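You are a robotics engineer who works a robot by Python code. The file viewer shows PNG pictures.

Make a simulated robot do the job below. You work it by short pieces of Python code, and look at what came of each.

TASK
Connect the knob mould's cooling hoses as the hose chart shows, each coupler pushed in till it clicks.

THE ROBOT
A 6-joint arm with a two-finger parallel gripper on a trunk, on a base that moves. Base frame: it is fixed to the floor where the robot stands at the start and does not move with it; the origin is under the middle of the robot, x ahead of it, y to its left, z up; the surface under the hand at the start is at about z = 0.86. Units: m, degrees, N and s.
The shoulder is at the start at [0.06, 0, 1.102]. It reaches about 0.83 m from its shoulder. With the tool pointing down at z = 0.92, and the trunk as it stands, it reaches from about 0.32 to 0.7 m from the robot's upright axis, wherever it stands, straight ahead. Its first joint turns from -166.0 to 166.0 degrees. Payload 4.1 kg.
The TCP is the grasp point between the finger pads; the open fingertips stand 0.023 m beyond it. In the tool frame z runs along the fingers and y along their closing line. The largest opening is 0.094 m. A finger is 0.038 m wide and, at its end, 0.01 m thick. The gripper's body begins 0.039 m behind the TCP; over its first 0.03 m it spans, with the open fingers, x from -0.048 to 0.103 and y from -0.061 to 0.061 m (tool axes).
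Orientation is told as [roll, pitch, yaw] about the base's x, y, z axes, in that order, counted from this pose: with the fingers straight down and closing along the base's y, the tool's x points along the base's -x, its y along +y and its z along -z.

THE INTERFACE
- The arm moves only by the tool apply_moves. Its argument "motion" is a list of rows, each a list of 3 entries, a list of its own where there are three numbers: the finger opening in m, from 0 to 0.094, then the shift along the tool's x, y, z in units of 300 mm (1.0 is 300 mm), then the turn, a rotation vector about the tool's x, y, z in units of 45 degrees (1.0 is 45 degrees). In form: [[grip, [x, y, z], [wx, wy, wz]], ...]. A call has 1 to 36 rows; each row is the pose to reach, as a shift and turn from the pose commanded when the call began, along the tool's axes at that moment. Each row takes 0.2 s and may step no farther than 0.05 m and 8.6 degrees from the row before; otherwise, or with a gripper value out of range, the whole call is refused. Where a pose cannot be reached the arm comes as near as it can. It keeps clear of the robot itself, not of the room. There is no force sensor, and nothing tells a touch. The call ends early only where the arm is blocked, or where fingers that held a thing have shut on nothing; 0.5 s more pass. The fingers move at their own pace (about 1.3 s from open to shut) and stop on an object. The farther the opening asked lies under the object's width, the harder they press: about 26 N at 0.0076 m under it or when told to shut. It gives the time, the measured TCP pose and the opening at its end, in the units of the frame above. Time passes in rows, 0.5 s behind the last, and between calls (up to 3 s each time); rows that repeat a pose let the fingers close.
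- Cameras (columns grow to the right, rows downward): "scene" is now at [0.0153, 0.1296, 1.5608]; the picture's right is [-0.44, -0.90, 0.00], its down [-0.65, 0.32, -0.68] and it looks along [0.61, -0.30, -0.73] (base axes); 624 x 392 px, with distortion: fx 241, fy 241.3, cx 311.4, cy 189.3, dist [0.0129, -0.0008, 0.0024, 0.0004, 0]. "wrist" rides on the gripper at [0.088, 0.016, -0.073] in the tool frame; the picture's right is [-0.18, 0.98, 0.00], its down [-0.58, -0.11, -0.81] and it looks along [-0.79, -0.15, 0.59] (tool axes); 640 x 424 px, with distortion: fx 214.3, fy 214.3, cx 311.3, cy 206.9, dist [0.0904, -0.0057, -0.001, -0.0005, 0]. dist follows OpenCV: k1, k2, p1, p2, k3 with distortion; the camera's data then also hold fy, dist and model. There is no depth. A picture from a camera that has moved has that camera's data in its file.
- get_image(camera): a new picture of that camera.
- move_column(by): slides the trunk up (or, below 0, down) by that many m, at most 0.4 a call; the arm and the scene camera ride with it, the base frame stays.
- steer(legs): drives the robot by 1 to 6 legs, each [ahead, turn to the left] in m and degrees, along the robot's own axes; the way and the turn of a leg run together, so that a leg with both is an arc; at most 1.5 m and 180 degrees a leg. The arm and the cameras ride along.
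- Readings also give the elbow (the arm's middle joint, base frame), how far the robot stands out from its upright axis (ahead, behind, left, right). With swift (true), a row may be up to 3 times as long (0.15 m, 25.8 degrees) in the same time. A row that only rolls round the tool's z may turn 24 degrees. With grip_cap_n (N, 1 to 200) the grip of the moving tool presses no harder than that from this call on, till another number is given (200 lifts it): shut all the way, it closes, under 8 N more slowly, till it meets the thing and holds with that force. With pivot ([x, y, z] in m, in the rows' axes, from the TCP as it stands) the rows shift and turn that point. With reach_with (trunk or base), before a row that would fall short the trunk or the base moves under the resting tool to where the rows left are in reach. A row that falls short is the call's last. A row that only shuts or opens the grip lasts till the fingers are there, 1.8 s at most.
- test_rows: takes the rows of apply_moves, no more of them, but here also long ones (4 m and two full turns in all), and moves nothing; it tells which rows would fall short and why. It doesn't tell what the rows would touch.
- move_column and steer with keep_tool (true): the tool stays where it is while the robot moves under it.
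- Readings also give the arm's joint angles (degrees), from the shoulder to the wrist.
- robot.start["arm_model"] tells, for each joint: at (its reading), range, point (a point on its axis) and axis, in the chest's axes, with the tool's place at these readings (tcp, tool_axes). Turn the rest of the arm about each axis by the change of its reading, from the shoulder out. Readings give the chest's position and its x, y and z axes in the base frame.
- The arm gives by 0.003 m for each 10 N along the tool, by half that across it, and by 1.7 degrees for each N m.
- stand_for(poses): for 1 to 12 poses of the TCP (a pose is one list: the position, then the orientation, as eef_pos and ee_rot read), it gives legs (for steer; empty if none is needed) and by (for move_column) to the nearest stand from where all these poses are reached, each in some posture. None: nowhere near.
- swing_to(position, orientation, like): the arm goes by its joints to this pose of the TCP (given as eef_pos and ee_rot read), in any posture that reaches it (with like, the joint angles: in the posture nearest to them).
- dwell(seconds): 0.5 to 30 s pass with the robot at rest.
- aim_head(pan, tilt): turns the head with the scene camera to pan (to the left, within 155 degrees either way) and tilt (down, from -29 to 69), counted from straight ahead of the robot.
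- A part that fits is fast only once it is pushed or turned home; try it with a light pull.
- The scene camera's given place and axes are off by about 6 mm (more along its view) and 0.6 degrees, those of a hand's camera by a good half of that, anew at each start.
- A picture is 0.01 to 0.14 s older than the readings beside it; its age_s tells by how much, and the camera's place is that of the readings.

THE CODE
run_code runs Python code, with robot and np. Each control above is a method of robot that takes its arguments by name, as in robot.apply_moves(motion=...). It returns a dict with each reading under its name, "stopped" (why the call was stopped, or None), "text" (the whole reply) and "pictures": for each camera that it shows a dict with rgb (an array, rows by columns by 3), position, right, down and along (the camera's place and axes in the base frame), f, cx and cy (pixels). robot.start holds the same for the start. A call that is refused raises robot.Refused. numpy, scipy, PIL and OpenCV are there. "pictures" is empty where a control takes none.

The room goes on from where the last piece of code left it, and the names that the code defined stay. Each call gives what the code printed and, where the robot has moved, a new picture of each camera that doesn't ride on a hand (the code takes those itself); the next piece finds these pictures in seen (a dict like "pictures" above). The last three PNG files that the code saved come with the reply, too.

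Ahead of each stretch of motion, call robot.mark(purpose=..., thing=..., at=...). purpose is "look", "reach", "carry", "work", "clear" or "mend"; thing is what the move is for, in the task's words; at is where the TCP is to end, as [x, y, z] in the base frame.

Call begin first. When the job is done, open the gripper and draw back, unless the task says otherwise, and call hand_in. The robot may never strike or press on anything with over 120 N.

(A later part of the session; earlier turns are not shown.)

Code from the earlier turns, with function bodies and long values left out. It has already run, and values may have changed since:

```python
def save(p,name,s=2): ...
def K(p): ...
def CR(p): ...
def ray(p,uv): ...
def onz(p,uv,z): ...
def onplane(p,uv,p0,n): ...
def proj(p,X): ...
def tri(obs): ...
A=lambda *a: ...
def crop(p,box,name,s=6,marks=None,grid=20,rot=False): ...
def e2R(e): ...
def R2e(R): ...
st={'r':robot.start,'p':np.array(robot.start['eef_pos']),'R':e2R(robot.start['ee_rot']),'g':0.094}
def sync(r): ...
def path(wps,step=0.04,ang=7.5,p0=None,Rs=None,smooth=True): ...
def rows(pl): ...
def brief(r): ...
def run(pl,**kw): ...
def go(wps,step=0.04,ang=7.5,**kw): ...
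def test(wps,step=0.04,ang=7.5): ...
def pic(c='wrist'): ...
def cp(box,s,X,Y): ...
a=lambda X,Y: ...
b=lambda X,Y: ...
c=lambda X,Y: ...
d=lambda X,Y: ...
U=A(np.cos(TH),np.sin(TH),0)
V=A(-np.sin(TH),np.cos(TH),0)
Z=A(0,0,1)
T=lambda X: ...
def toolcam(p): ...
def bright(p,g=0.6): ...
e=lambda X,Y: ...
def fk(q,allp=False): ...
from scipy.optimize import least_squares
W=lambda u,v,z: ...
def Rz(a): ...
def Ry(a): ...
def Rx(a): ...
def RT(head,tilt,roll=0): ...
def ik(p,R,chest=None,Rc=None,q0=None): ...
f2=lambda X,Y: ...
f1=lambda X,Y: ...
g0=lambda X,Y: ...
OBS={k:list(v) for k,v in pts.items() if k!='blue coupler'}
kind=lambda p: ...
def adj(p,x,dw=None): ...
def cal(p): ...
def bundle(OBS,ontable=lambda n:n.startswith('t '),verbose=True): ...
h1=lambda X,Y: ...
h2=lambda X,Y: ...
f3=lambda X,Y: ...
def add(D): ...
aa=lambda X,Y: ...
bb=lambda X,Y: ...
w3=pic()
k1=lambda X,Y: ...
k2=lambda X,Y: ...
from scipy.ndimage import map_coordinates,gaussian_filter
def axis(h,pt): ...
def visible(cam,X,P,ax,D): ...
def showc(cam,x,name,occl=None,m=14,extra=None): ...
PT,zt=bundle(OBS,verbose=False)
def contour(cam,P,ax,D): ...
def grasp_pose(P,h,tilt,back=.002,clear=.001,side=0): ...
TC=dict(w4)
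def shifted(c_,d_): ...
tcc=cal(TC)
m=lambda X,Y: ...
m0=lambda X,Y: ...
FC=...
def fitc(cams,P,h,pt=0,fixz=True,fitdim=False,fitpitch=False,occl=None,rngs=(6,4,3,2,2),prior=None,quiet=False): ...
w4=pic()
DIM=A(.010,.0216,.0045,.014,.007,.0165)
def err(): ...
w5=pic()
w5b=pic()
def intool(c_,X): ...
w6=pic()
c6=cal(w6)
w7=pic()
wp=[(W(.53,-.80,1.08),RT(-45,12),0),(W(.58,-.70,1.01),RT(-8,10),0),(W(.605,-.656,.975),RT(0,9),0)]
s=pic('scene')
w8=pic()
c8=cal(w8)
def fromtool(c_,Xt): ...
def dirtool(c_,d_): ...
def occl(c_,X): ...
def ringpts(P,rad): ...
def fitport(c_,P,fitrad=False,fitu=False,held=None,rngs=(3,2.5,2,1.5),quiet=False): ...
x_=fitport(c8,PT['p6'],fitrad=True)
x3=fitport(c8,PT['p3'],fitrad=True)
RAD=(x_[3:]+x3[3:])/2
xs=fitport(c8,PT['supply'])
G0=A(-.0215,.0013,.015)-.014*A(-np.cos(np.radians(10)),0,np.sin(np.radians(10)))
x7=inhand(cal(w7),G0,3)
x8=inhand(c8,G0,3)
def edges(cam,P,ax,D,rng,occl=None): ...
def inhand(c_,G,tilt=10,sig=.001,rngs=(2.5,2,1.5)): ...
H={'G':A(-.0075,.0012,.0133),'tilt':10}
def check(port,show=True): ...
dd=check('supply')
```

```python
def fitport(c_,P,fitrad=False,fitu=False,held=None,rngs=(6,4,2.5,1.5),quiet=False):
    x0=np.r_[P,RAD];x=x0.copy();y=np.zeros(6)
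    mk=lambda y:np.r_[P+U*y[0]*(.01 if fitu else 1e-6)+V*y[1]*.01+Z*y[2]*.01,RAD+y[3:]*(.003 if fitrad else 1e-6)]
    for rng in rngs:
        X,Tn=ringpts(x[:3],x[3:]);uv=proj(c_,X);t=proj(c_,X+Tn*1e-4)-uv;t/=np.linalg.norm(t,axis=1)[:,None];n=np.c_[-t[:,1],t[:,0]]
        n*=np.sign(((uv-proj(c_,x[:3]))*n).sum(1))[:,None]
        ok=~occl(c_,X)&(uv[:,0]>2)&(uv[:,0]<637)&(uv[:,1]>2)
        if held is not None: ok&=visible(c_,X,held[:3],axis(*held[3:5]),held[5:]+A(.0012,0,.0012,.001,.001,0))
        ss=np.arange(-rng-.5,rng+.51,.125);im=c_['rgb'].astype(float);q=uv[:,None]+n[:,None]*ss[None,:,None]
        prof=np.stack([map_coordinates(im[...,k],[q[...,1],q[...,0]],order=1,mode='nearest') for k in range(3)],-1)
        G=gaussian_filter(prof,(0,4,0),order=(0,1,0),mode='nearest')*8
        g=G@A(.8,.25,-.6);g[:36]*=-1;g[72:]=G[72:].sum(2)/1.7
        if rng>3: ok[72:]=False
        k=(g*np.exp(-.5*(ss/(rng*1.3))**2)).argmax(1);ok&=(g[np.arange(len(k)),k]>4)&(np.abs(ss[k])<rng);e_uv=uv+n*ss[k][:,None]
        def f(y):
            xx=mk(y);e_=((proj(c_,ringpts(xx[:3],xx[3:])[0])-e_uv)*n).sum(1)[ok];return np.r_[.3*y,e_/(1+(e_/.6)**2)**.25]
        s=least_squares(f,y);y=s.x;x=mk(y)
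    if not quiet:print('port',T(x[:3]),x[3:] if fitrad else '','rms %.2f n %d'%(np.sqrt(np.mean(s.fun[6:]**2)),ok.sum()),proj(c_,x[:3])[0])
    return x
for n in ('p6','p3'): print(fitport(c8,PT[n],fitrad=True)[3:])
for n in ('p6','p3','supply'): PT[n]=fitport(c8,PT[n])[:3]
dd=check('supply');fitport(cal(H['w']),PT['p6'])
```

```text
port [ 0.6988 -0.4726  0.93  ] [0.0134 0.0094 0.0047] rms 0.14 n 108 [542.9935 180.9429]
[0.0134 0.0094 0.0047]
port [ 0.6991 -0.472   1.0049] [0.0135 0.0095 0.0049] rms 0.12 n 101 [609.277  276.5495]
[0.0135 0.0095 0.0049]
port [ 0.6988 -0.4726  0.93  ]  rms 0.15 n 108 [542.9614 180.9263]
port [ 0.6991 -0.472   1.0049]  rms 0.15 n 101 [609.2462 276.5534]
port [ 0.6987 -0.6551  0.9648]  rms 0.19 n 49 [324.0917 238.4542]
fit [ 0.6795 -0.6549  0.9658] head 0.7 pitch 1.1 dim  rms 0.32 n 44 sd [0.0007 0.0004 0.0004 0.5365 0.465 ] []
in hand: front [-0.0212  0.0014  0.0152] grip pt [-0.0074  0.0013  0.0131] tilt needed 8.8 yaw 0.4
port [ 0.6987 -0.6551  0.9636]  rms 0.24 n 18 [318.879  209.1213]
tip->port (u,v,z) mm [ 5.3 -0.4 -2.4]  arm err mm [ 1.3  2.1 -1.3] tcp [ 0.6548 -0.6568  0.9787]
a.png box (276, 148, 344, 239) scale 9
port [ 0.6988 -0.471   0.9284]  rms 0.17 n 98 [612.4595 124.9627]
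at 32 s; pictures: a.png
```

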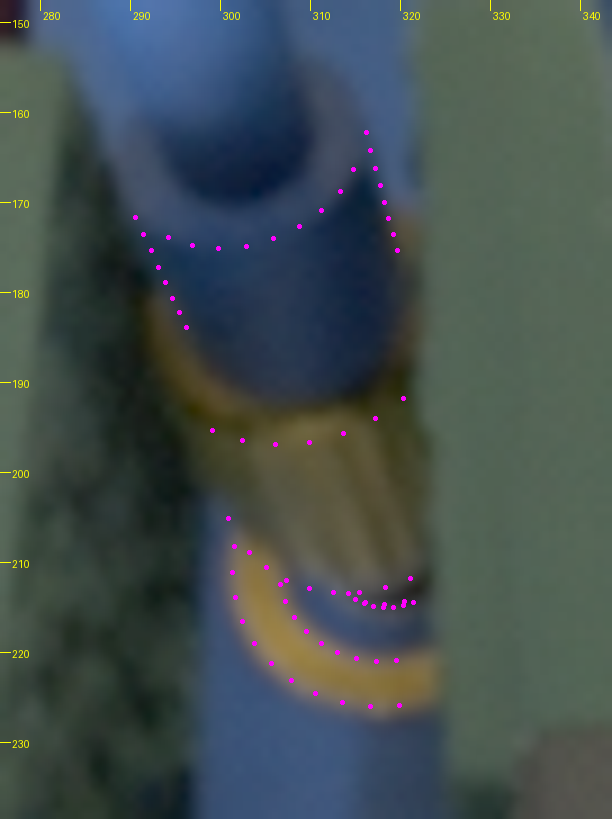

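```python
w9=H['w']
def addport(n,w,held=None):
    c_=cal(w);x=fitport(c_,PT[n],held=held,quiet=True);OBS[n]=[o for o in OBS.get(n,[]) if o[0] is not w]+[(w,proj(c_,x[:3])[0])]
for n in ('p6','p3','supply'): addport(n,w8)
addport('p6',w9);addport('supply',w9,H['x']);OBS['p6'].append(b(1346,267))
add({'t dot4':[k2(1455,121),(w4,m(360,113)),(w5,cp((140,100),5,598,273))]})
PT,zt=bundle(OBS,verbose=False);tcc=cal(TC);print(tcc['position'])
for n in ('supply','return','p1','p2','p3','p6'):print(n,T(PT[n]))
for n in ('p6','supply'): print(T(tri([(cal(o[0]),o[1]) for o in OBS[n] if o[0] is w8 or o[0] is w9])[0]))
for w in (w8,w9):
    print(toolcam(w)['position']);fitport(cal(w),PT['p6'],fitrad=True)
fitport(cal(w9),PT['supply'],held=H['x'],fitu=True)
for n,(sg,l) in FC.items(): print(n,tri([(shifted(tcc,A(0,sg*g/2,0)),uv) for g,uv in l]))
x=fitc([cal(w3),cal(w4),cal(w5b)],W(.661,-.832,.875),-90,fixz=False,fitdim=True)
save(w9,'b.png',2)
```

```text
scene [0.0066 0.0001 0.0032] [-0.8415  0.3533 -0.4846] +- [0.0011 0.002  0.0019] [0.1088 0.0835 0.0882]
wrist [ 0.0017 -0.0012 -0.0002] [0.1794 0.2076 0.3184] +- [0.001  0.0019 0.0011] [0.1009 0.0882 0.0951]
table 0.863492792618828 0.002222130898626863 rms px 0.16553832578919628
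[ 0.0887  0.0182 -0.0724]
supply [ 0.6988 -0.656   0.9645]
return [ 0.6983 -0.7297  0.9653]
p1 [ 0.6981 -0.3144  1.0059]
p2 [ 0.6981 -0.3941  1.0062]
p3 [ 0.6986 -0.4733  1.0046]
p6 [ 0.6987 -0.4734  0.9297]
[ 0.6932 -0.4782  0.9324]
[ 0.6913 -0.6549  0.967 ]
[ 0.0871  0.0167 -0.0725]
port [ 0.6987 -0.4735  0.9298] [0.0134 0.0094 0.0047] rms 0.14 n 108 [542.9933 180.9451]
[ 0.0871  0.0166 -0.0719]
port [ 0.6987 -0.4719  0.9283] [0.0136 0.0095 0.0049] rms 0.14 n 98 [612.5651 124.9565]
port [ 0.6905 -0.6543  0.9669]  rms 0.18 n 22 [319.5842 208.4112]
-rear (array([0.0189, 0.0002, 0.0167]), [0.0005, 0.0003, 0.0002])
-front (array([-0.0156,  0.0013,  0.0156]), [0.0001, 0.0003, 0.0003])
+rear (array([0.0176, 0.0017, 0.0187]), [0.0, 0.0001, 0.0002])
fit [ 0.6607 -0.8309  0.8759] head -89.8 pitch 0.0 dim [0.0097 0.0212 0.0044 0.0135 0.0068 0.0161] rms 0.36 n 228 sd [0.0006 0.0017 0.0011 0.2023 0.001 ] [ 0.0003  0.      0.0003 -0.0003  0.0002 -0.0014]
at 32 s; pictures: b.png
```

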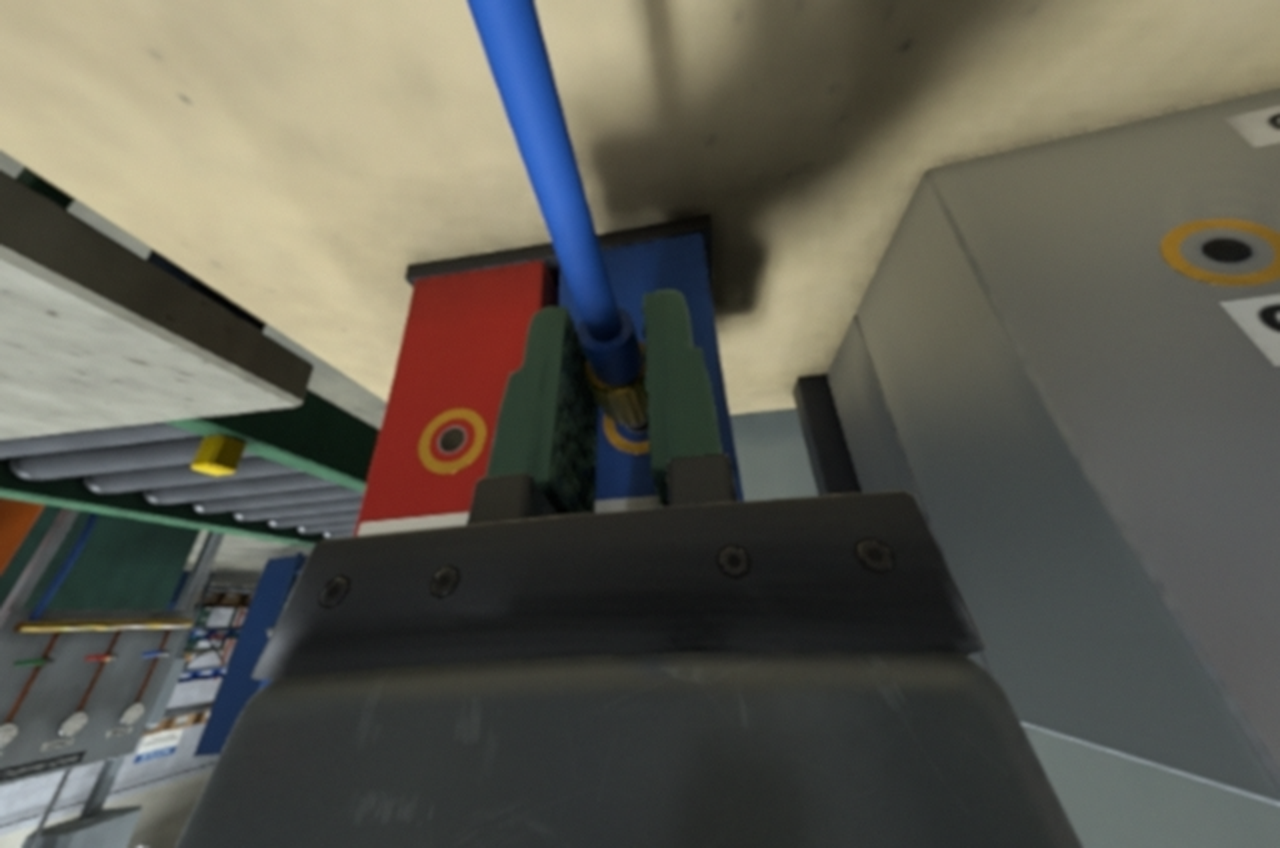

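```python
c9=cal(w9);xr=fitport(c9,PT['return'],fitrad=True)
DIM=A(.0099,.0214,.0045,.0138,.0069,.0163)
H['G']=A(-.0075,.0007,.0134)
for w in (w6,w7,w8):
    c_=cal(w);x=inhand(c_,H['G']);tipT=intool(c_,x[:3]+axis(*x[3:5])*DIM[3])
    RADm=RAD.copy();RAD=xr[3:];xs=fitport(c9,PT['supply'],held=H['x']);RAD=RADm
    print('   tip',tipT,T(xs[:3]-fromtool(c9,tipT))*1000)
crop(bright(w9,.6),(290,185,335,235),'a.png',18,grid=5)
```

```text
port [ 0.6983 -0.7294  0.9635] [0.0137 0.005  0.0046] rms 0.08 n 54 [225.6892 219.4214]
fit [ 0.6498 -0.831   0.8743] head -90.4 pitch 0.4 dim  rms 0.42 n 45 sd [0.0003 0.0008 0.0004 0.5617 0.461 ] []
in hand: front [-0.0203  0.0006  0.0157] grip pt [-0.0065  0.0006  0.0133] tilt needed 9.6 yaw 0.1
port [ 0.6988 -0.6557  0.9634]  rms 0.08 n 9 [318.9842 209.1614]
   tip [-0.0339  0.0006  0.018 ] [ 6.3031 -0.0952 -1.9191]
fit [ 0.4812 -0.8838  1.0997] head -89.9 pitch 5.0 dim  rms 0.33 n 44 sd [0.0003 0.0008 0.0003 0.5236 0.4464] []
in hand: front [-0.0204  0.0006  0.016 ] grip pt [-0.0066  0.0006  0.0135] tilt needed 10.1 yaw 0.1
port [ 0.6988 -0.6557  0.9634]  rms 0.08 n 9 [318.9842 209.1614]
   tip [-0.034   0.0006  0.0184] [ 6.1741 -0.0959 -1.4887]
fit [ 0.6289 -0.6529  0.9602] head 0.2 pitch -1.3 dim  rms 0.33 n 45 sd [0.0008 0.0003 0.0004 0.4877 0.4494] []
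in hand: front [-0.0204  0.0006  0.0161] grip pt [-0.0067  0.0006  0.0136] tilt needed 10.5 yaw 0.1
port [ 0.6988 -0.6557  0.9634]  rms 0.08 n 9 [318.9842 209.1614]
   tip [-0.034   0.0006  0.0186] [ 6.1217 -0.0744 -1.2735]
at 32 s; pictures: a.png
```

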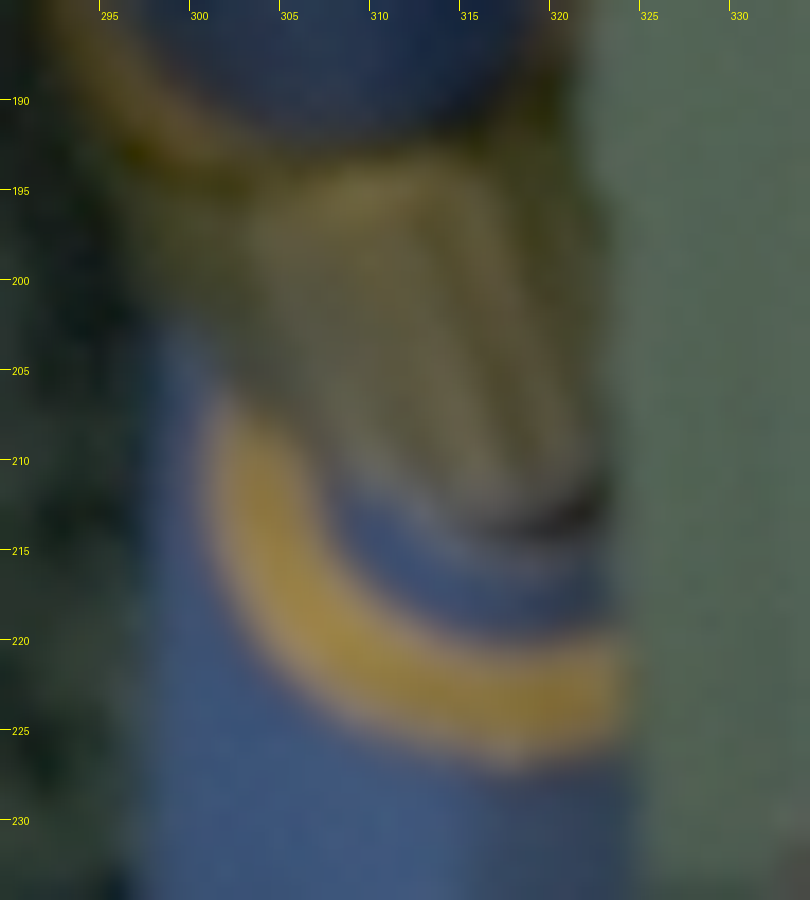

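```python
H['G']=A(-.007,.0006,.0136);H['tilt']=10.2
p=st['p']-Z*.0011
r=run([(p+U*.001,st['R'],0),(p+U*.004,st['R'],0),(p+U*.008,st['R'],0),(p+U*.012,st['R'],0)])
dd=check('supply')
```

```text
t 33.1 pos [0.8532, -0.3778, 0.9772] rot [0.1, -9.6, 21.2] grip 0.0186 q [37.0, 45.1, 0.0, 76.5, 7.5, 51.1, -41.7] stop None
  err [-0.0042 -0.0011 -0.0017] [-0.05  0.41  0.22]
fit [ 0.6857 -0.6575  0.9659] head 0.6 pitch -0.3 dim  rms 0.38 n 44 sd [0.0008 0.0003 0.0004 0.5204 0.4527] []
in hand: front [-0.0204  0.0007  0.0155] grip pt [-0.0066  0.0006  0.0131] tilt needed 9.8 yaw 0.3
port [ 0.6988 -0.6558  0.965 ]  rms 0.25 n 16 [320.1848 206.1566]
tip->port (u,v,z) mm [-0.8  1.6 -0.8]  arm err mm [-4.4  0.5 -1.7] tcp [ 0.6611 -0.6585  0.9772]
a.png box (276, 148, 343, 237) scale 10
at 33 s; pictures: scene, a.png
```

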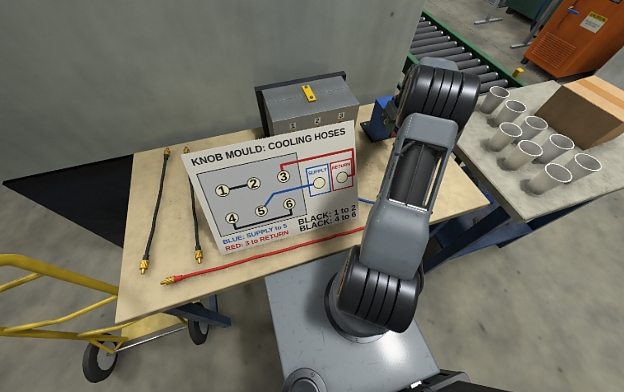

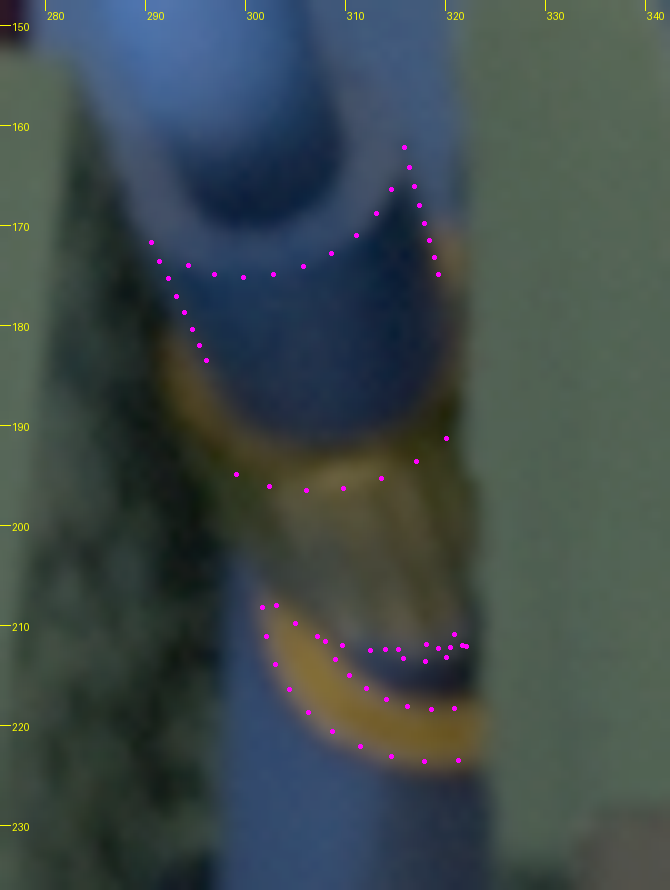

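```python
p=st['p']
r=run([(p-U*.004+V*.0005,st['R'],0),(p-U*.004+V*.0014-Z*.0005,st['R'],0),(p-U*.002+V*.0015-Z*.0006,st['R'],0)])
dd=check('supply')
```

```text
t 33.8 pos [0.853, -0.3774, 0.9772] rot [-0.2, -9.8, 20.9] grip 0.0186 q [36.9, 44.7, 0.0, 77.2, 7.4, 50.5, -41.3] stop None
  err [-0.002  -0.0014 -0.0011] [-0.26  0.12 -0.13]
fit [ 0.6858 -0.6569  0.9657] head 0.3 pitch -0.2 dim  rms 0.37 n 44 sd [0.0008 0.0003 0.0004 0.5088 0.4429] []
in hand: front [-0.0204  0.0007  0.0156] grip pt [-0.0066  0.0006  0.0132] tilt needed 9.9 yaw 0.4
port [ 0.6988 -0.6555  0.9647]  rms 0.27 n 17 [319.958  205.9842]
tip->port (u,v,z) mm [-0.8  1.4 -0.9]  arm err mm [-2.4 -0.6 -1.1] tcp [ 0.6611 -0.658   0.9772]
a.png box (276, 148, 343, 237) scale 10
at 34 s; pictures: scene, a.png
```

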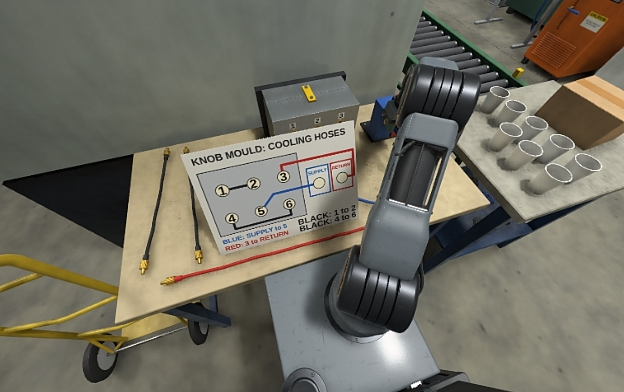

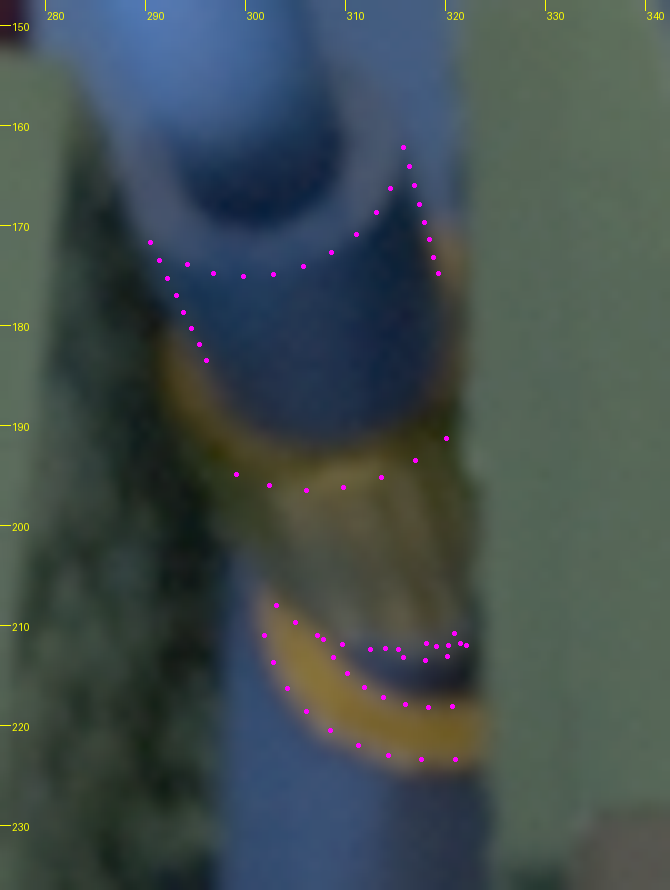

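```python
p=st['p']
r=run([(p-U*.0045+V*.0003,st['R'],0)])
dd=check('supply');xr=fitport(cal(H['w']),PT['return'])
```

```text
t 34.6 pos [0.8521, -0.3777, 0.9787] rot [-0.2, -10.3, 21.2] grip 0.0186 q [37.1, 43.9, 0.0, 78.3, 7.9, 49.8, -42.1] stop None
  err [ 0.0014 -0.0004  0.0004] [-0.08 -0.35  0.16]
fit [ 0.6835 -0.6563  0.966 ] head 0.4 pitch -0.1 dim  rms 0.39 n 47 sd [0.0008 0.0003 0.0004 0.4973 0.4348] []
in hand: front [-0.0203  0.0006  0.0158] grip pt [-0.0065  0.0006  0.0134] tilt needed 10.2 yaw 0.2
port [ 0.6988 -0.6565  0.9641]  rms 0.27 n 16 [317.7546 205.9407]
tip->port (u,v,z) mm [ 1.4 -0.3 -1.9]  arm err mm [ 1.1 -0.9  0.4] tcp [ 0.6601 -0.658   0.9787]
a.png box (276, 148, 343, 237) scale 10
port [ 0.6983 -0.7301  0.9643]  rms 0.30 n 72 [222.272  216.5477]
at 35 s; pictures: scene, a.png
```

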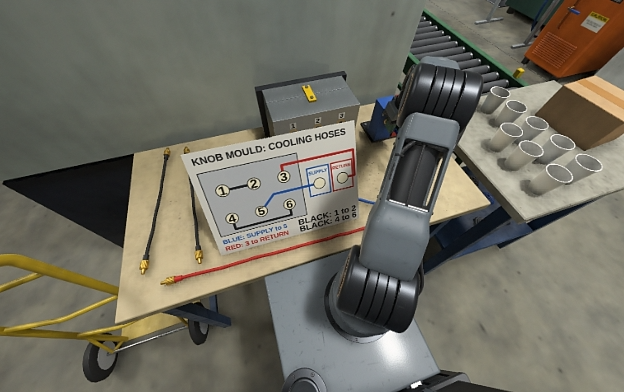

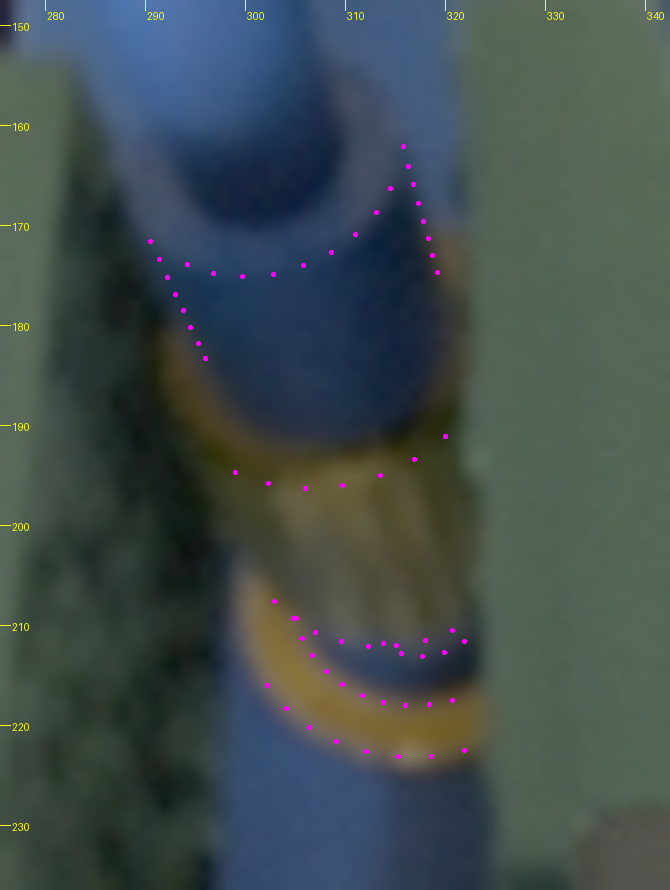

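```python
p=st['p']-Z*.0014
r=run([(p-U*.0003,st['R'],0),(p+U*.0005,st['R'],0),(p+U*.002,st['R'],0),(p+U*.0045,st['R'],0)])
dd=check('supply');xr=fitport(cal(H['w']),PT['return'])
```

```text
t 35.8 pos [0.8554, -0.3756, 0.9755] rot [-0.1, -10.2, 21.2] grip 0.0186 q [36.8, 44.8, 0.0, 77.3, 7.8, 50.0, -41.7] stop None
  err [ 0.0005  0.0001 -0.0014] [-0.02 -0.22  0.18]
fit [ 0.6875 -0.6555  0.9627] head 0.1 pitch -0.6 dim  rms 0.42 n 46 sd [0.0008 0.0003 0.0004 0.5223 0.4535] []
in hand: front [-0.0201  0.0004  0.0159] grip pt [-0.0063  0.0005  0.0133] tilt needed 10.6 yaw -0.0
port [ 0.6988 -0.655   0.9639]  rms 0.31 n 18 [317.8632 207.2127]
tip->port (u,v,z) mm [-2.5  0.5  1.4]  arm err mm [ 0.5 -0.1 -1.4] tcp [ 0.664  -0.6572  0.9755]
a.png box (276, 148, 343, 239) scale 9
port [ 0.6983 -0.7282  0.9641]  rms 0.32 n 85 [219.631  218.1231]
at 36 s; pictures: scene, a.png
```

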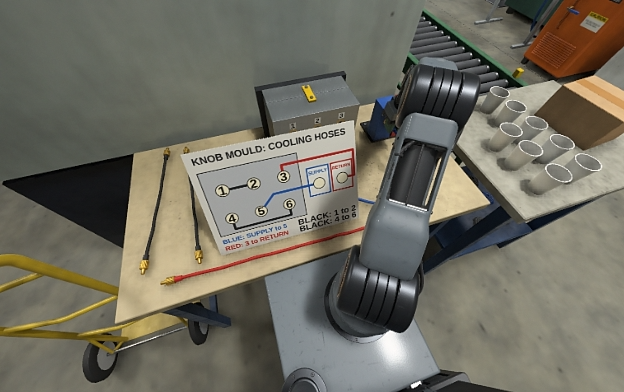

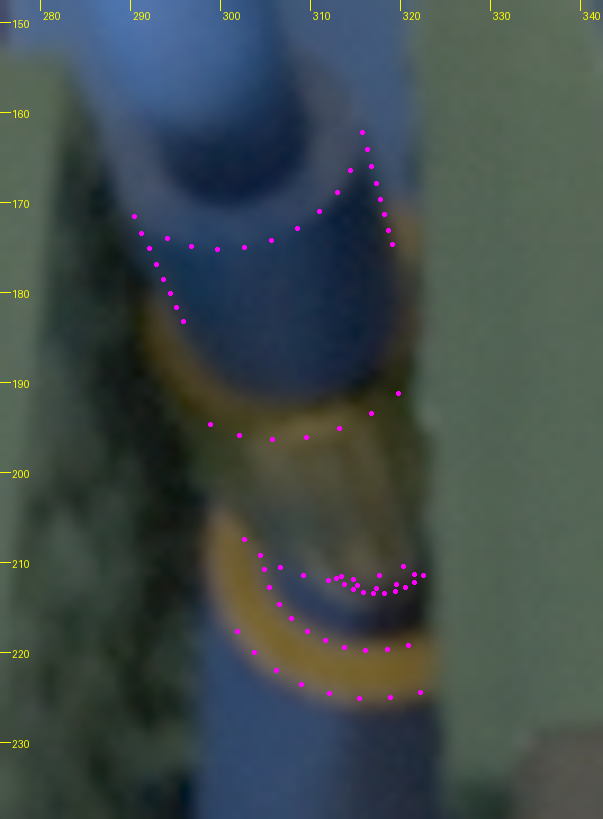

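```python
p=st['p']+Z*.0004
r=run([(p+U*.002,st['R'],0),(p+U*.0045,st['R'],0),(p+U*.007,st['R'],0)])
dd=check('supply');xr=fitport(cal(H['w']),PT['return'])
```

```text
t 36.6 pos [0.8595, -0.3739, 0.9756] rot [0.0, -9.9, 21.2] grip 0.0186 q [36.4, 45.7, 0.0, 75.5, 7.5, 51.0, -40.9] stop None
  err [-0.002  -0.0007 -0.0017] [-0.04  0.09  0.2 ]
fit [ 0.6918 -0.6566  0.9637] head 0.1 pitch -1.0 dim  rms 0.40 n 44 sd [0.0008 0.0003 0.0004 0.5416 0.4755] []
in hand: front [-0.02    0.0004  0.016 ] grip pt [-0.0063  0.0004  0.0134] tilt needed 10.9 yaw 0.0
port [ 0.6988 -0.6568  0.9639]  rms 0.24 n 15 [315.8027 203.1611]
tip->port (u,v,z) mm [-6.8 -0.2  0.5]  arm err mm [-2.1  0.  -1.7] tcp [ 0.6684 -0.6571  0.9756]
a.png box (276, 148, 343, 235) scale 10
port [ 0.6983 -0.7307  0.964 ]  rms 0.30 n 100 [214.6959 214.5518]
at 37 s; pictures: scene, a.png
```

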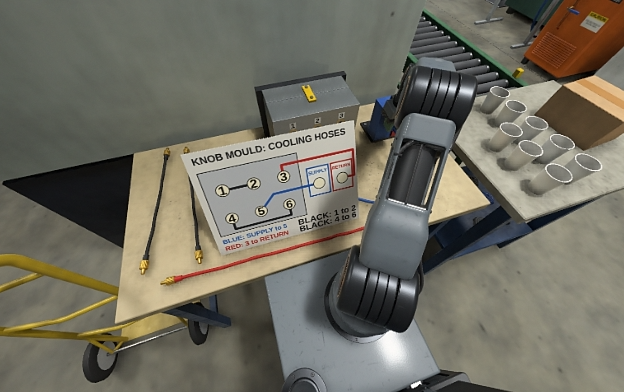

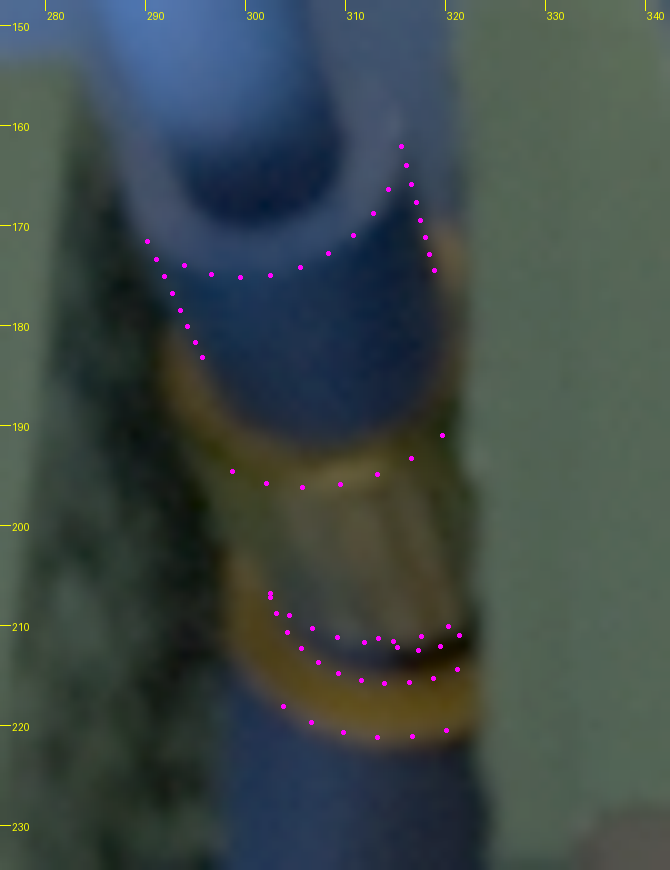

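```python
p=st['p']
r=run([(p+U*.002,st['R'],0),(p+U*.0045,st['R'],0),(p+U*.007,st['R'],0)])
dd=check('supply');xr=fitport(cal(H['w']),PT['return'])
```

```text
t 37.6 pos [0.865, -0.3721, 0.9773] rot [-0.1, -9.6, 21.1] grip 0.0186 q [36.0, 46.7, 0.0, 73.8, 7.1, 51.9, -40.2] stop None
  err [-0.003  -0.0014  0.    ] [-0.24  0.34  0.08]
fit [ 0.6984 -0.6554  0.9645] head 0.2 pitch -1.7 dim  rms 0.41 n 46 sd [0.0008 0.0004 0.0004 0.5424 0.4714] []
in hand: front [-0.0201  0.0004  0.0166] grip pt [-0.0064  0.0004  0.0138] tilt needed 11.3 yaw 0.1
port [ 0.6988 -0.6548  0.9663]  rms 0.08 n 6 [315.4347 199.9297]
tip->port (u,v,z) mm [-13.5   0.5   2.2]  arm err mm [-3.3 -0.3  0. ] tcp [ 0.6742 -0.6574  0.9773]
a.png box (276, 147, 343, 232) scale 10
port [ 0.6983 -0.7283  0.9661]  rms 0.30 n 106 [210.6437 211.6863]
at 38 s; pictures: scene, a.png
```

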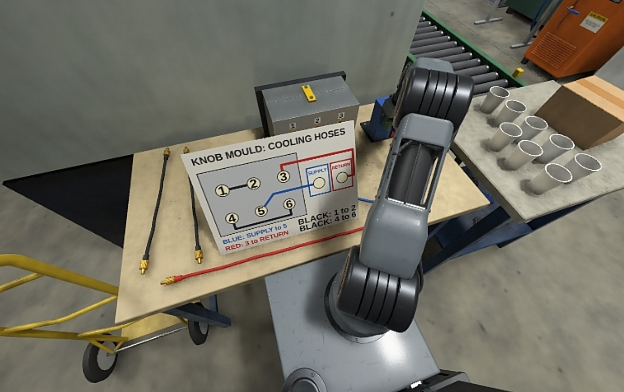

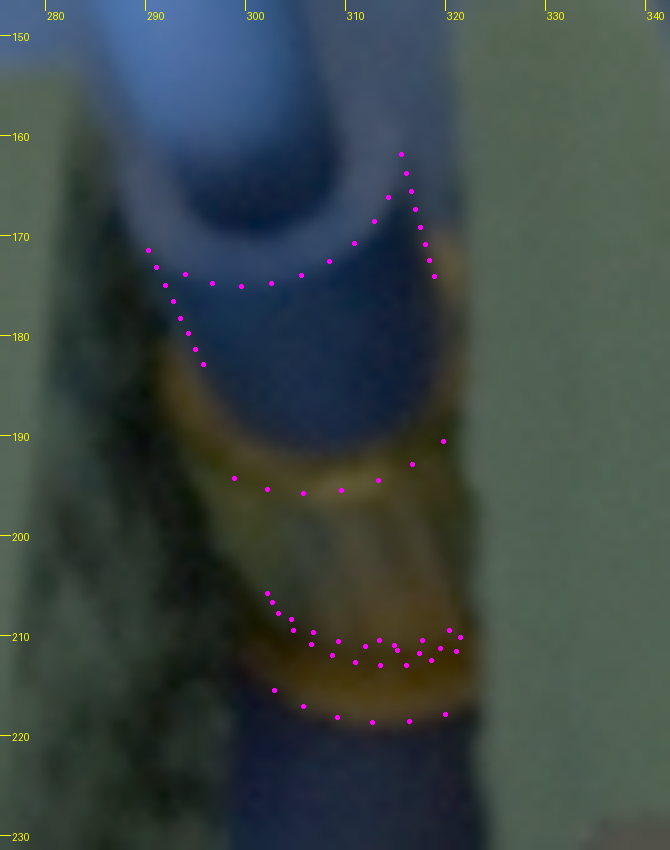

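```python
p=st['p']
r=run([(p+U*.0025,st['R'],0)])
dd=check('supply');xr=fitport(cal(H['w']),PT['return']);wa=H['w']
pa=np.array(r['eef_pos'])
r=run([(p-U*.003,st['R'],0),(p-U*.007,st['R'],0)])
dd=check('supply');xr=fitport(cal(H['w']),PT['return']);wb=H['w']
crop(bright(wa),(200,140,380,260),'b.png',6);crop(bright(wb),(200,140,380,260),'c.png',6)
```

```text
t 37.9 pos [0.8669, -0.3721, 0.977] rot [0.0, -9.6, 21.1] grip 0.0186 q [35.9, 47.0, 0.0, 73.2, 7.0, 52.3, -40.1] stop None
  err [-0.0034 -0.0023 -0.0003] [-0.14  0.37  0.1 ]
fit [ 0.7005 -0.6552  0.9655] head 0.7 pitch 2.7 dim  rms 0.37 n 40 sd [0.0008 0.0003 0.0004 0.5553 0.4686] []
in hand: front [-0.0214  0.0007  0.0141] grip pt [-0.0075  0.0005  0.0124] tilt needed 6.8 yaw 0.6
port [ 0.6988 -0.6547  0.9647]  rms 0.05 n 6 [315.3448 199.2006]
tip->port (u,v,z) mm [-15.5   0.3  -1.4]  arm err mm [-4.  -0.9 -0.3] tcp [ 0.676  -0.6581  0.977 ]
a.png box (276, 148, 344, 232) scale 10
port [ 0.6983 -0.7285  0.9643]  rms 0.31 n 108 [209.489 210.957]
t 38.8 pos [0.8667, -0.3721, 0.9766] rot [-0.3, -10.4, 21.0] grip 0.0186 q [36.3, 46.0, 0.0, 74.9, 7.7, 50.6, -40.8] stop None
  err [ 0.0052  0.0011 -0.0007] [-0.13 -0.48 -0.05]
fit [ 0.6992 -0.6552  0.9653] head 0.6 pitch 2.3 dim  rms 0.39 n 39 sd [0.0008 0.0004 0.0004 0.5722 0.5084] []
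in hand: front [-0.0209  0.0007  0.0147] grip pt [-0.0071  0.0005  0.0127] tilt needed 8.1 yaw 0.5
port [ 0.6988 -0.6554  0.9647]  rms 0.08 n 7 [314.534  199.3491]
tip->port (u,v,z) mm [-14.2  -0.4  -1.1]  arm err mm [ 5.3 -0.9 -0.7] tcp [ 0.6758 -0.658   0.9766]
a.png box (276, 148, 343, 232) scale 10
port [ 0.6983 -0.7292  0.9644]  rms 0.30 n 108 [209.5873 210.7327]
at 39 s; pictures: scene, a.png, b.png, c.png
```

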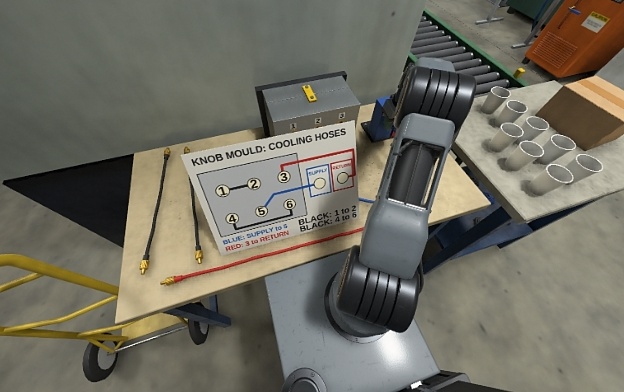

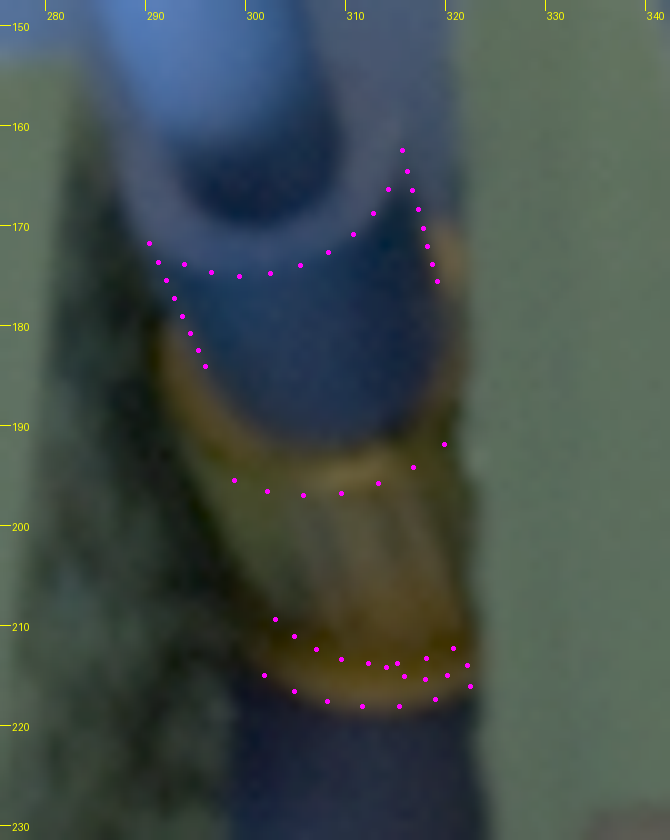

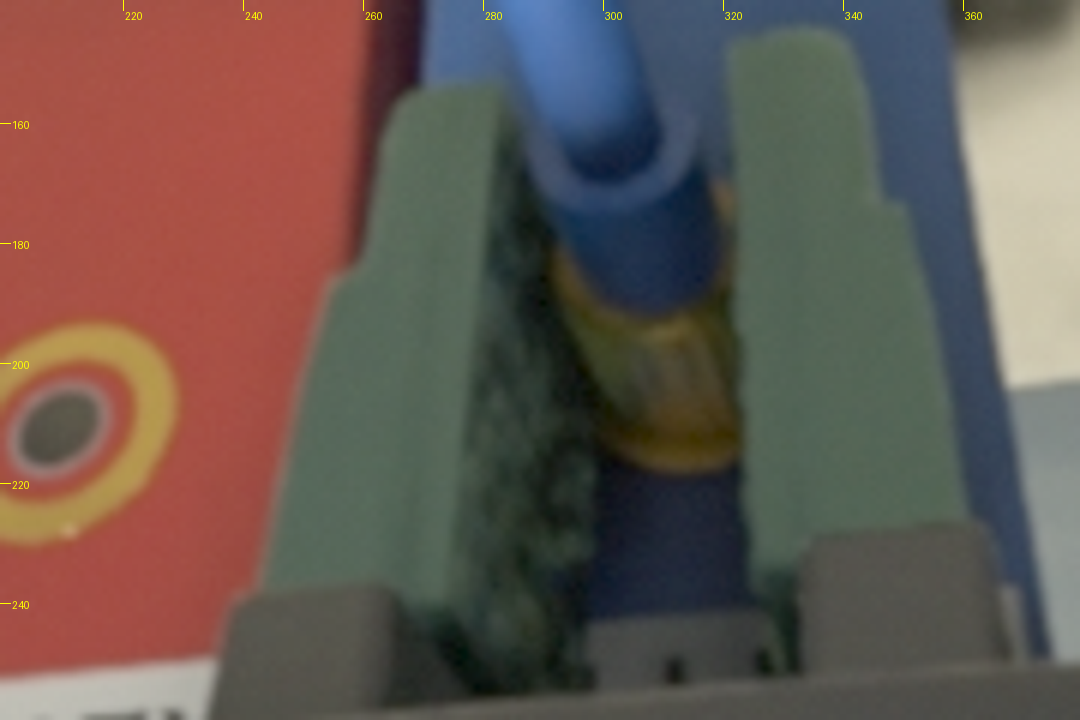

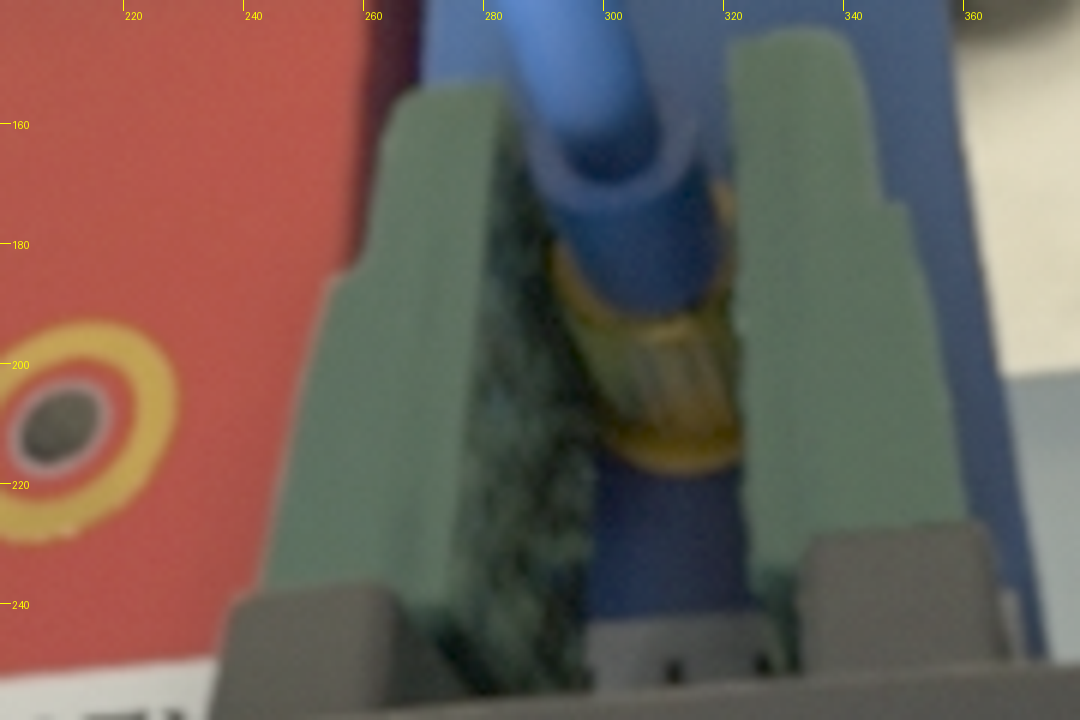

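```python
print(proj(tcc,A(-.0204,.0006,.016)))
r=run([(p,st['R'],0),(p+U*.0055,st['R'],0)])
dd=check('supply',False);xr=fitport(cal(H['w']),PT['return']);wa=H['w']
crop(bright(wa),(200,140,380,260),'b.png',6)
```

```text
[[314.7226 198.3412]]
t 39.6 pos [0.8673, -0.3721, 0.9771] rot [0.1, -9.1, 21.0] grip 0.0187 q [35.8, 47.4, 0.0, 72.5, 6.9, 53.0, -39.8] stop None
  err [-0.0058 -0.0034 -0.0002] [-0.23  0.88  0.02]
fit [ 0.7    -0.6554  0.9653] head 0.9 pitch 2.0 dim  rms 0.38 n 40 sd [0.0008 0.0004 0.0004 0.5583 0.5016] []
in hand: front [-0.0211  0.0008  0.0144] grip pt [-0.0072  0.0006  0.0126] tilt needed 7.2 yaw 0.9
port [ 0.6988 -0.6555  0.9646]  rms 0.10 n 7 [314.6919 199.0378]
tip->port (u,v,z) mm [-15.1  -0.4  -1.2]  arm err mm [-6.7 -1.1 -0.2] tcp [ 0.6763 -0.6582  0.9771]
port [ 0.6983 -0.729   0.9643]  rms 0.30 n 108 [209.3752 211.2552]
at 40 s; pictures: scene, b.png
```

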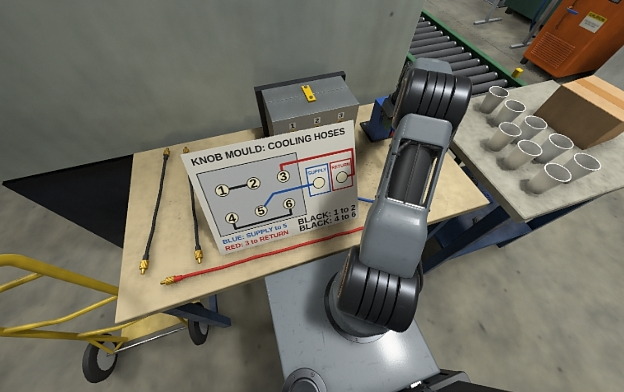

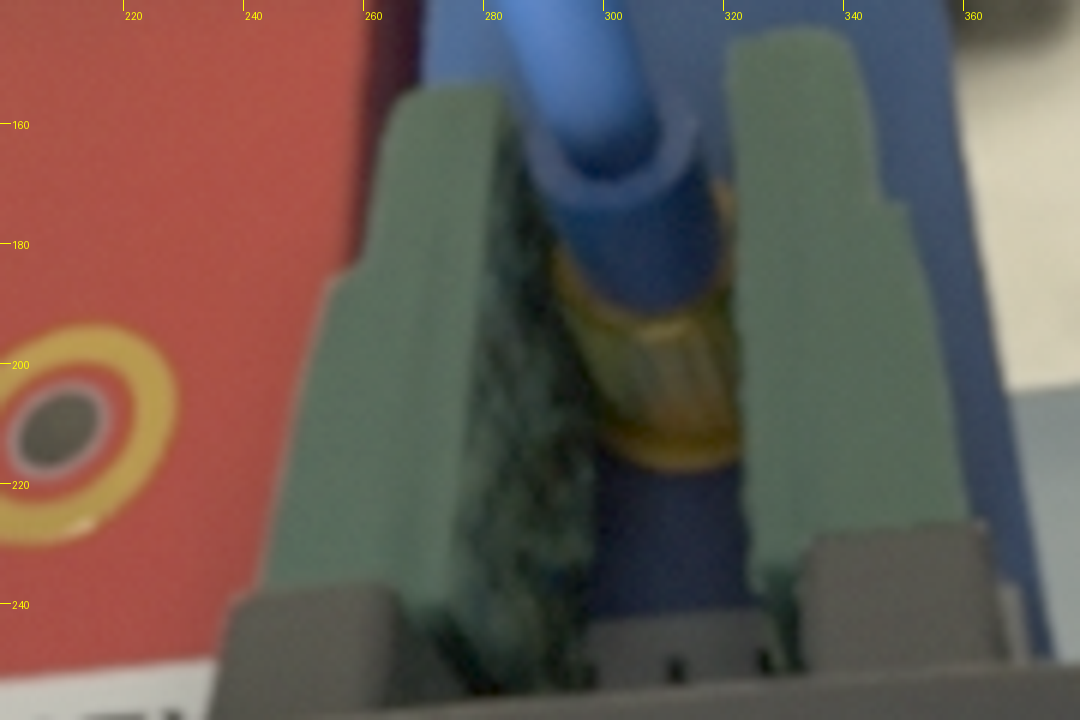

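```python
p=st['p']-U*.007;R=st['R']
robot.mark(purpose='clear',thing='blue hose coupler in SUPPLY',at=W(.655,-.62,1.10).tolist())
run([(p,R,0),(p,R,.045)]+path([(p+Z*.04-U*.01,R,.045),(W(.655,-.62,1.10),RT(10,10),.045)],step=.035,p0=p))
w10=pic();save(w10,'a.png',2)
c_=cal(w10);x=fitc([c_],PT['supply'],0,fixz=False);xp=fitport(c_,PT['supply'],held=x);showc(bright(c_),x,'b.png',m=22)
CH=-1.45
nb=Rz(21+CH)@A(-.5,0,-.866);cg=W(.566,-.233,1.110);cR=RT(90+CH,0,30);print(T(cR[:,2]))
wp=[(W(.60,-.52,1.215),RT(45,10,8),.05),(W(.60,-.36,1.21),RT(78,3,24),.05),(cg-nb*.075,cR,.05)];test(wp+[(cg,cR,.05)])
```

```text
t 41.8 pos [0.8331, -0.3437, 1.0991] rot [-0.3, -10.0, 31.0] grip 0.0446 q [34.6, 31.5, 0.0, 77.6, 7.6, 63.8, -47.6] stop None
  err [-0.0006  0.0004 -0.0009] [-0.25 -0.15 -0.05]
fit [ 0.7046 -0.6587  0.9541] head -0.8 pitch -0.0 dim  rms 0.56 n 81 sd [0.0013 0.0003 0.002  0.5599 0.001 ] []
port [ 0.6988 -0.6555  0.9644]  rms 0.33 n 45 [268.1156  99.9087]
b.png box (228, 36, 298, 135) scale 9
[-0.4998  0.0127 -0.866 ]
every row is in reach
at 42 s; pictures: scene, a.png, b.png
```

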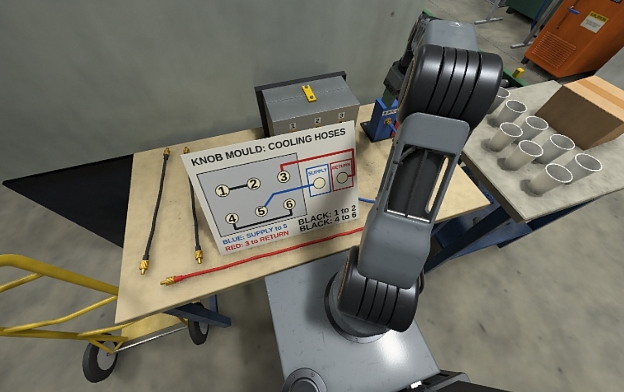

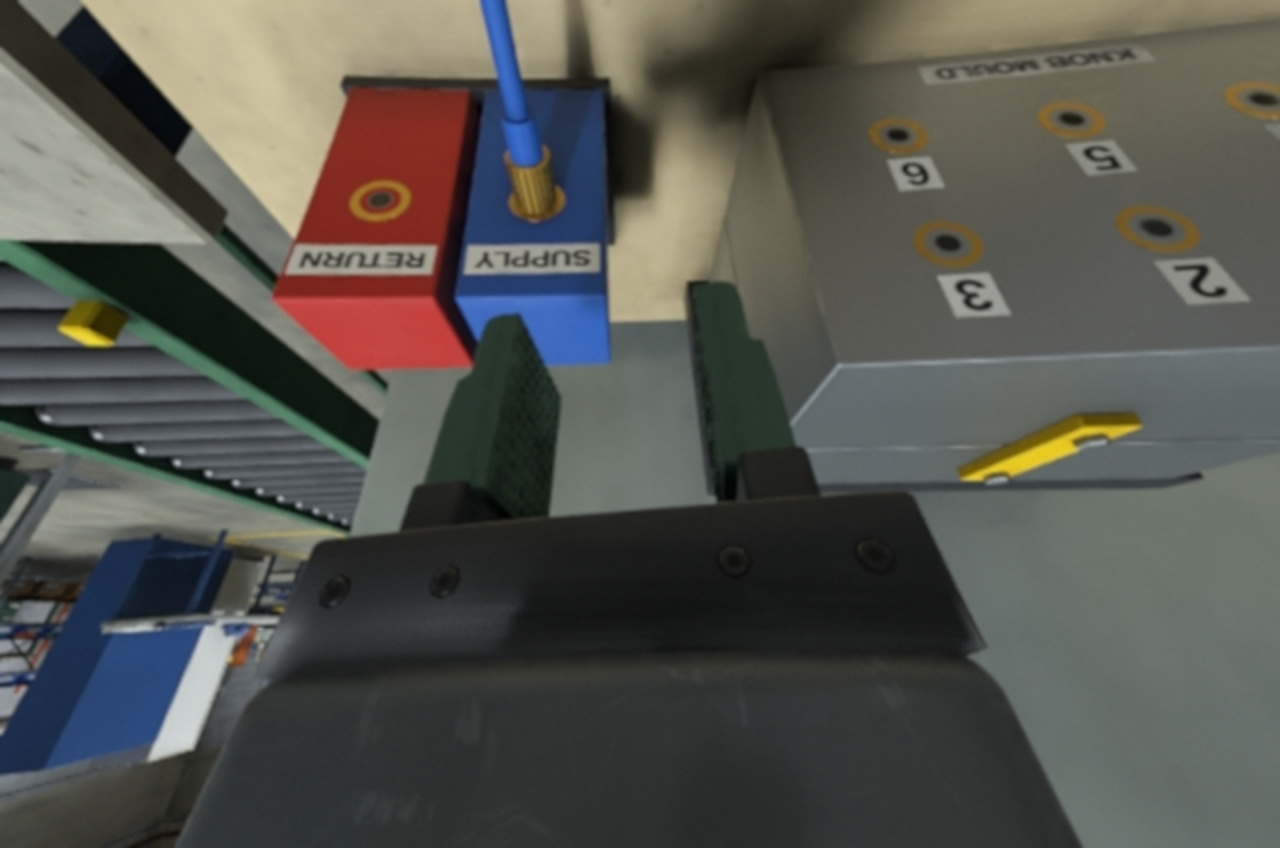

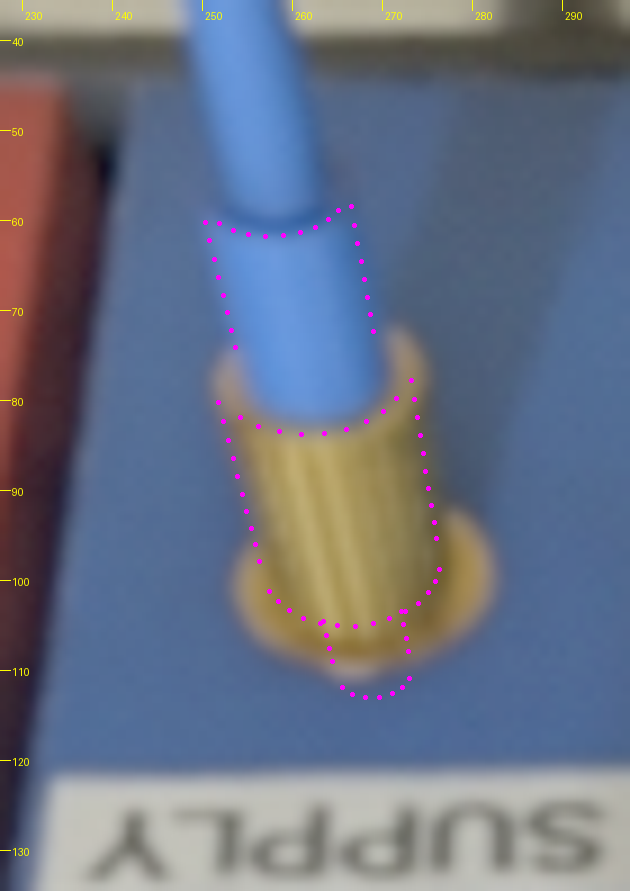

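```python
def gap(w,n,name=None):
    c_=cal(w);x0=np.r_[PT[n],0,0,DIM];xp=fitport(c_,PT[n],held=x0,quiet=True)
    oc=lambda c,X:occl(c,X)|((X-xp[:3])@U>.0005)
    x=fitc([c_],xp[:3],0,fixz=True,occl=oc,prior=lambda xx:np.r_[(xx[:3]-xp[:3])@V/.0003,xx[3]/1.],rngs=(4,3,2.5,2),quiet=True)
    print(n,'gap mm %.1f'%((xp[:3]-x[:3])@U*1000))
    if name: showc(bright(c_),np.r_[xp[:3],0,0,DIM],name,oc,m=22)
gap(w10,'supply','b.png')
PT['p5']=W(.6985,-.394,.9305);PT['p4']=W(.6982,-.3144,.9305)
for n in ('return','p2','p3','p6'): addport(n,w10)
for n in ('p4','p5','p6','p2','p3'): x=fitport(cal(w10),PT[n])
robot.mark(purpose='reach',thing='hose chart (stands in front of the ports)',at=cg.tolist())
r=go(wp)
w11=pic();s=pic('scene');save(w11,'a.png',2);crop(bright(s),(180,0,440,220),'c.png',5)
```

```text
supply gap mm 0.6
b.png box (228, 36, 300, 137) scale 8
port [ 0.6982 -0.3153  0.9311]  rms 0.27 n 73 [631.4129  49.3183]
port [ 0.6985 -0.3943  0.9303]  rms 0.27 n 108 [535.1391  59.1497]
port [ 0.6987 -0.4736  0.9299]  rms 0.29 n 108 [448.4303  67.109 ]
port [ 0.6981 -0.3949  1.0051]  rms 0.19 n 108 [577.7459 113.5194]
port [ 0.6986 -0.4736  1.0044]  rms 0.19 n 108 [473.3504 121.2184]
t 45.4 pos [0.6496, -0.0002, 1.173] rot [29.8, 0.1, 109.5] grip 0.0499 q [-10.3, 26.8, 0.0, 75.9, 5.9, 106.5, -78.1] stop None
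  err [ 0.0024  0.0019 -0.002 ] [-0.03 -0.22 -0.05]
at 45 s; pictures: scene, b.png, a.png, c.png
```

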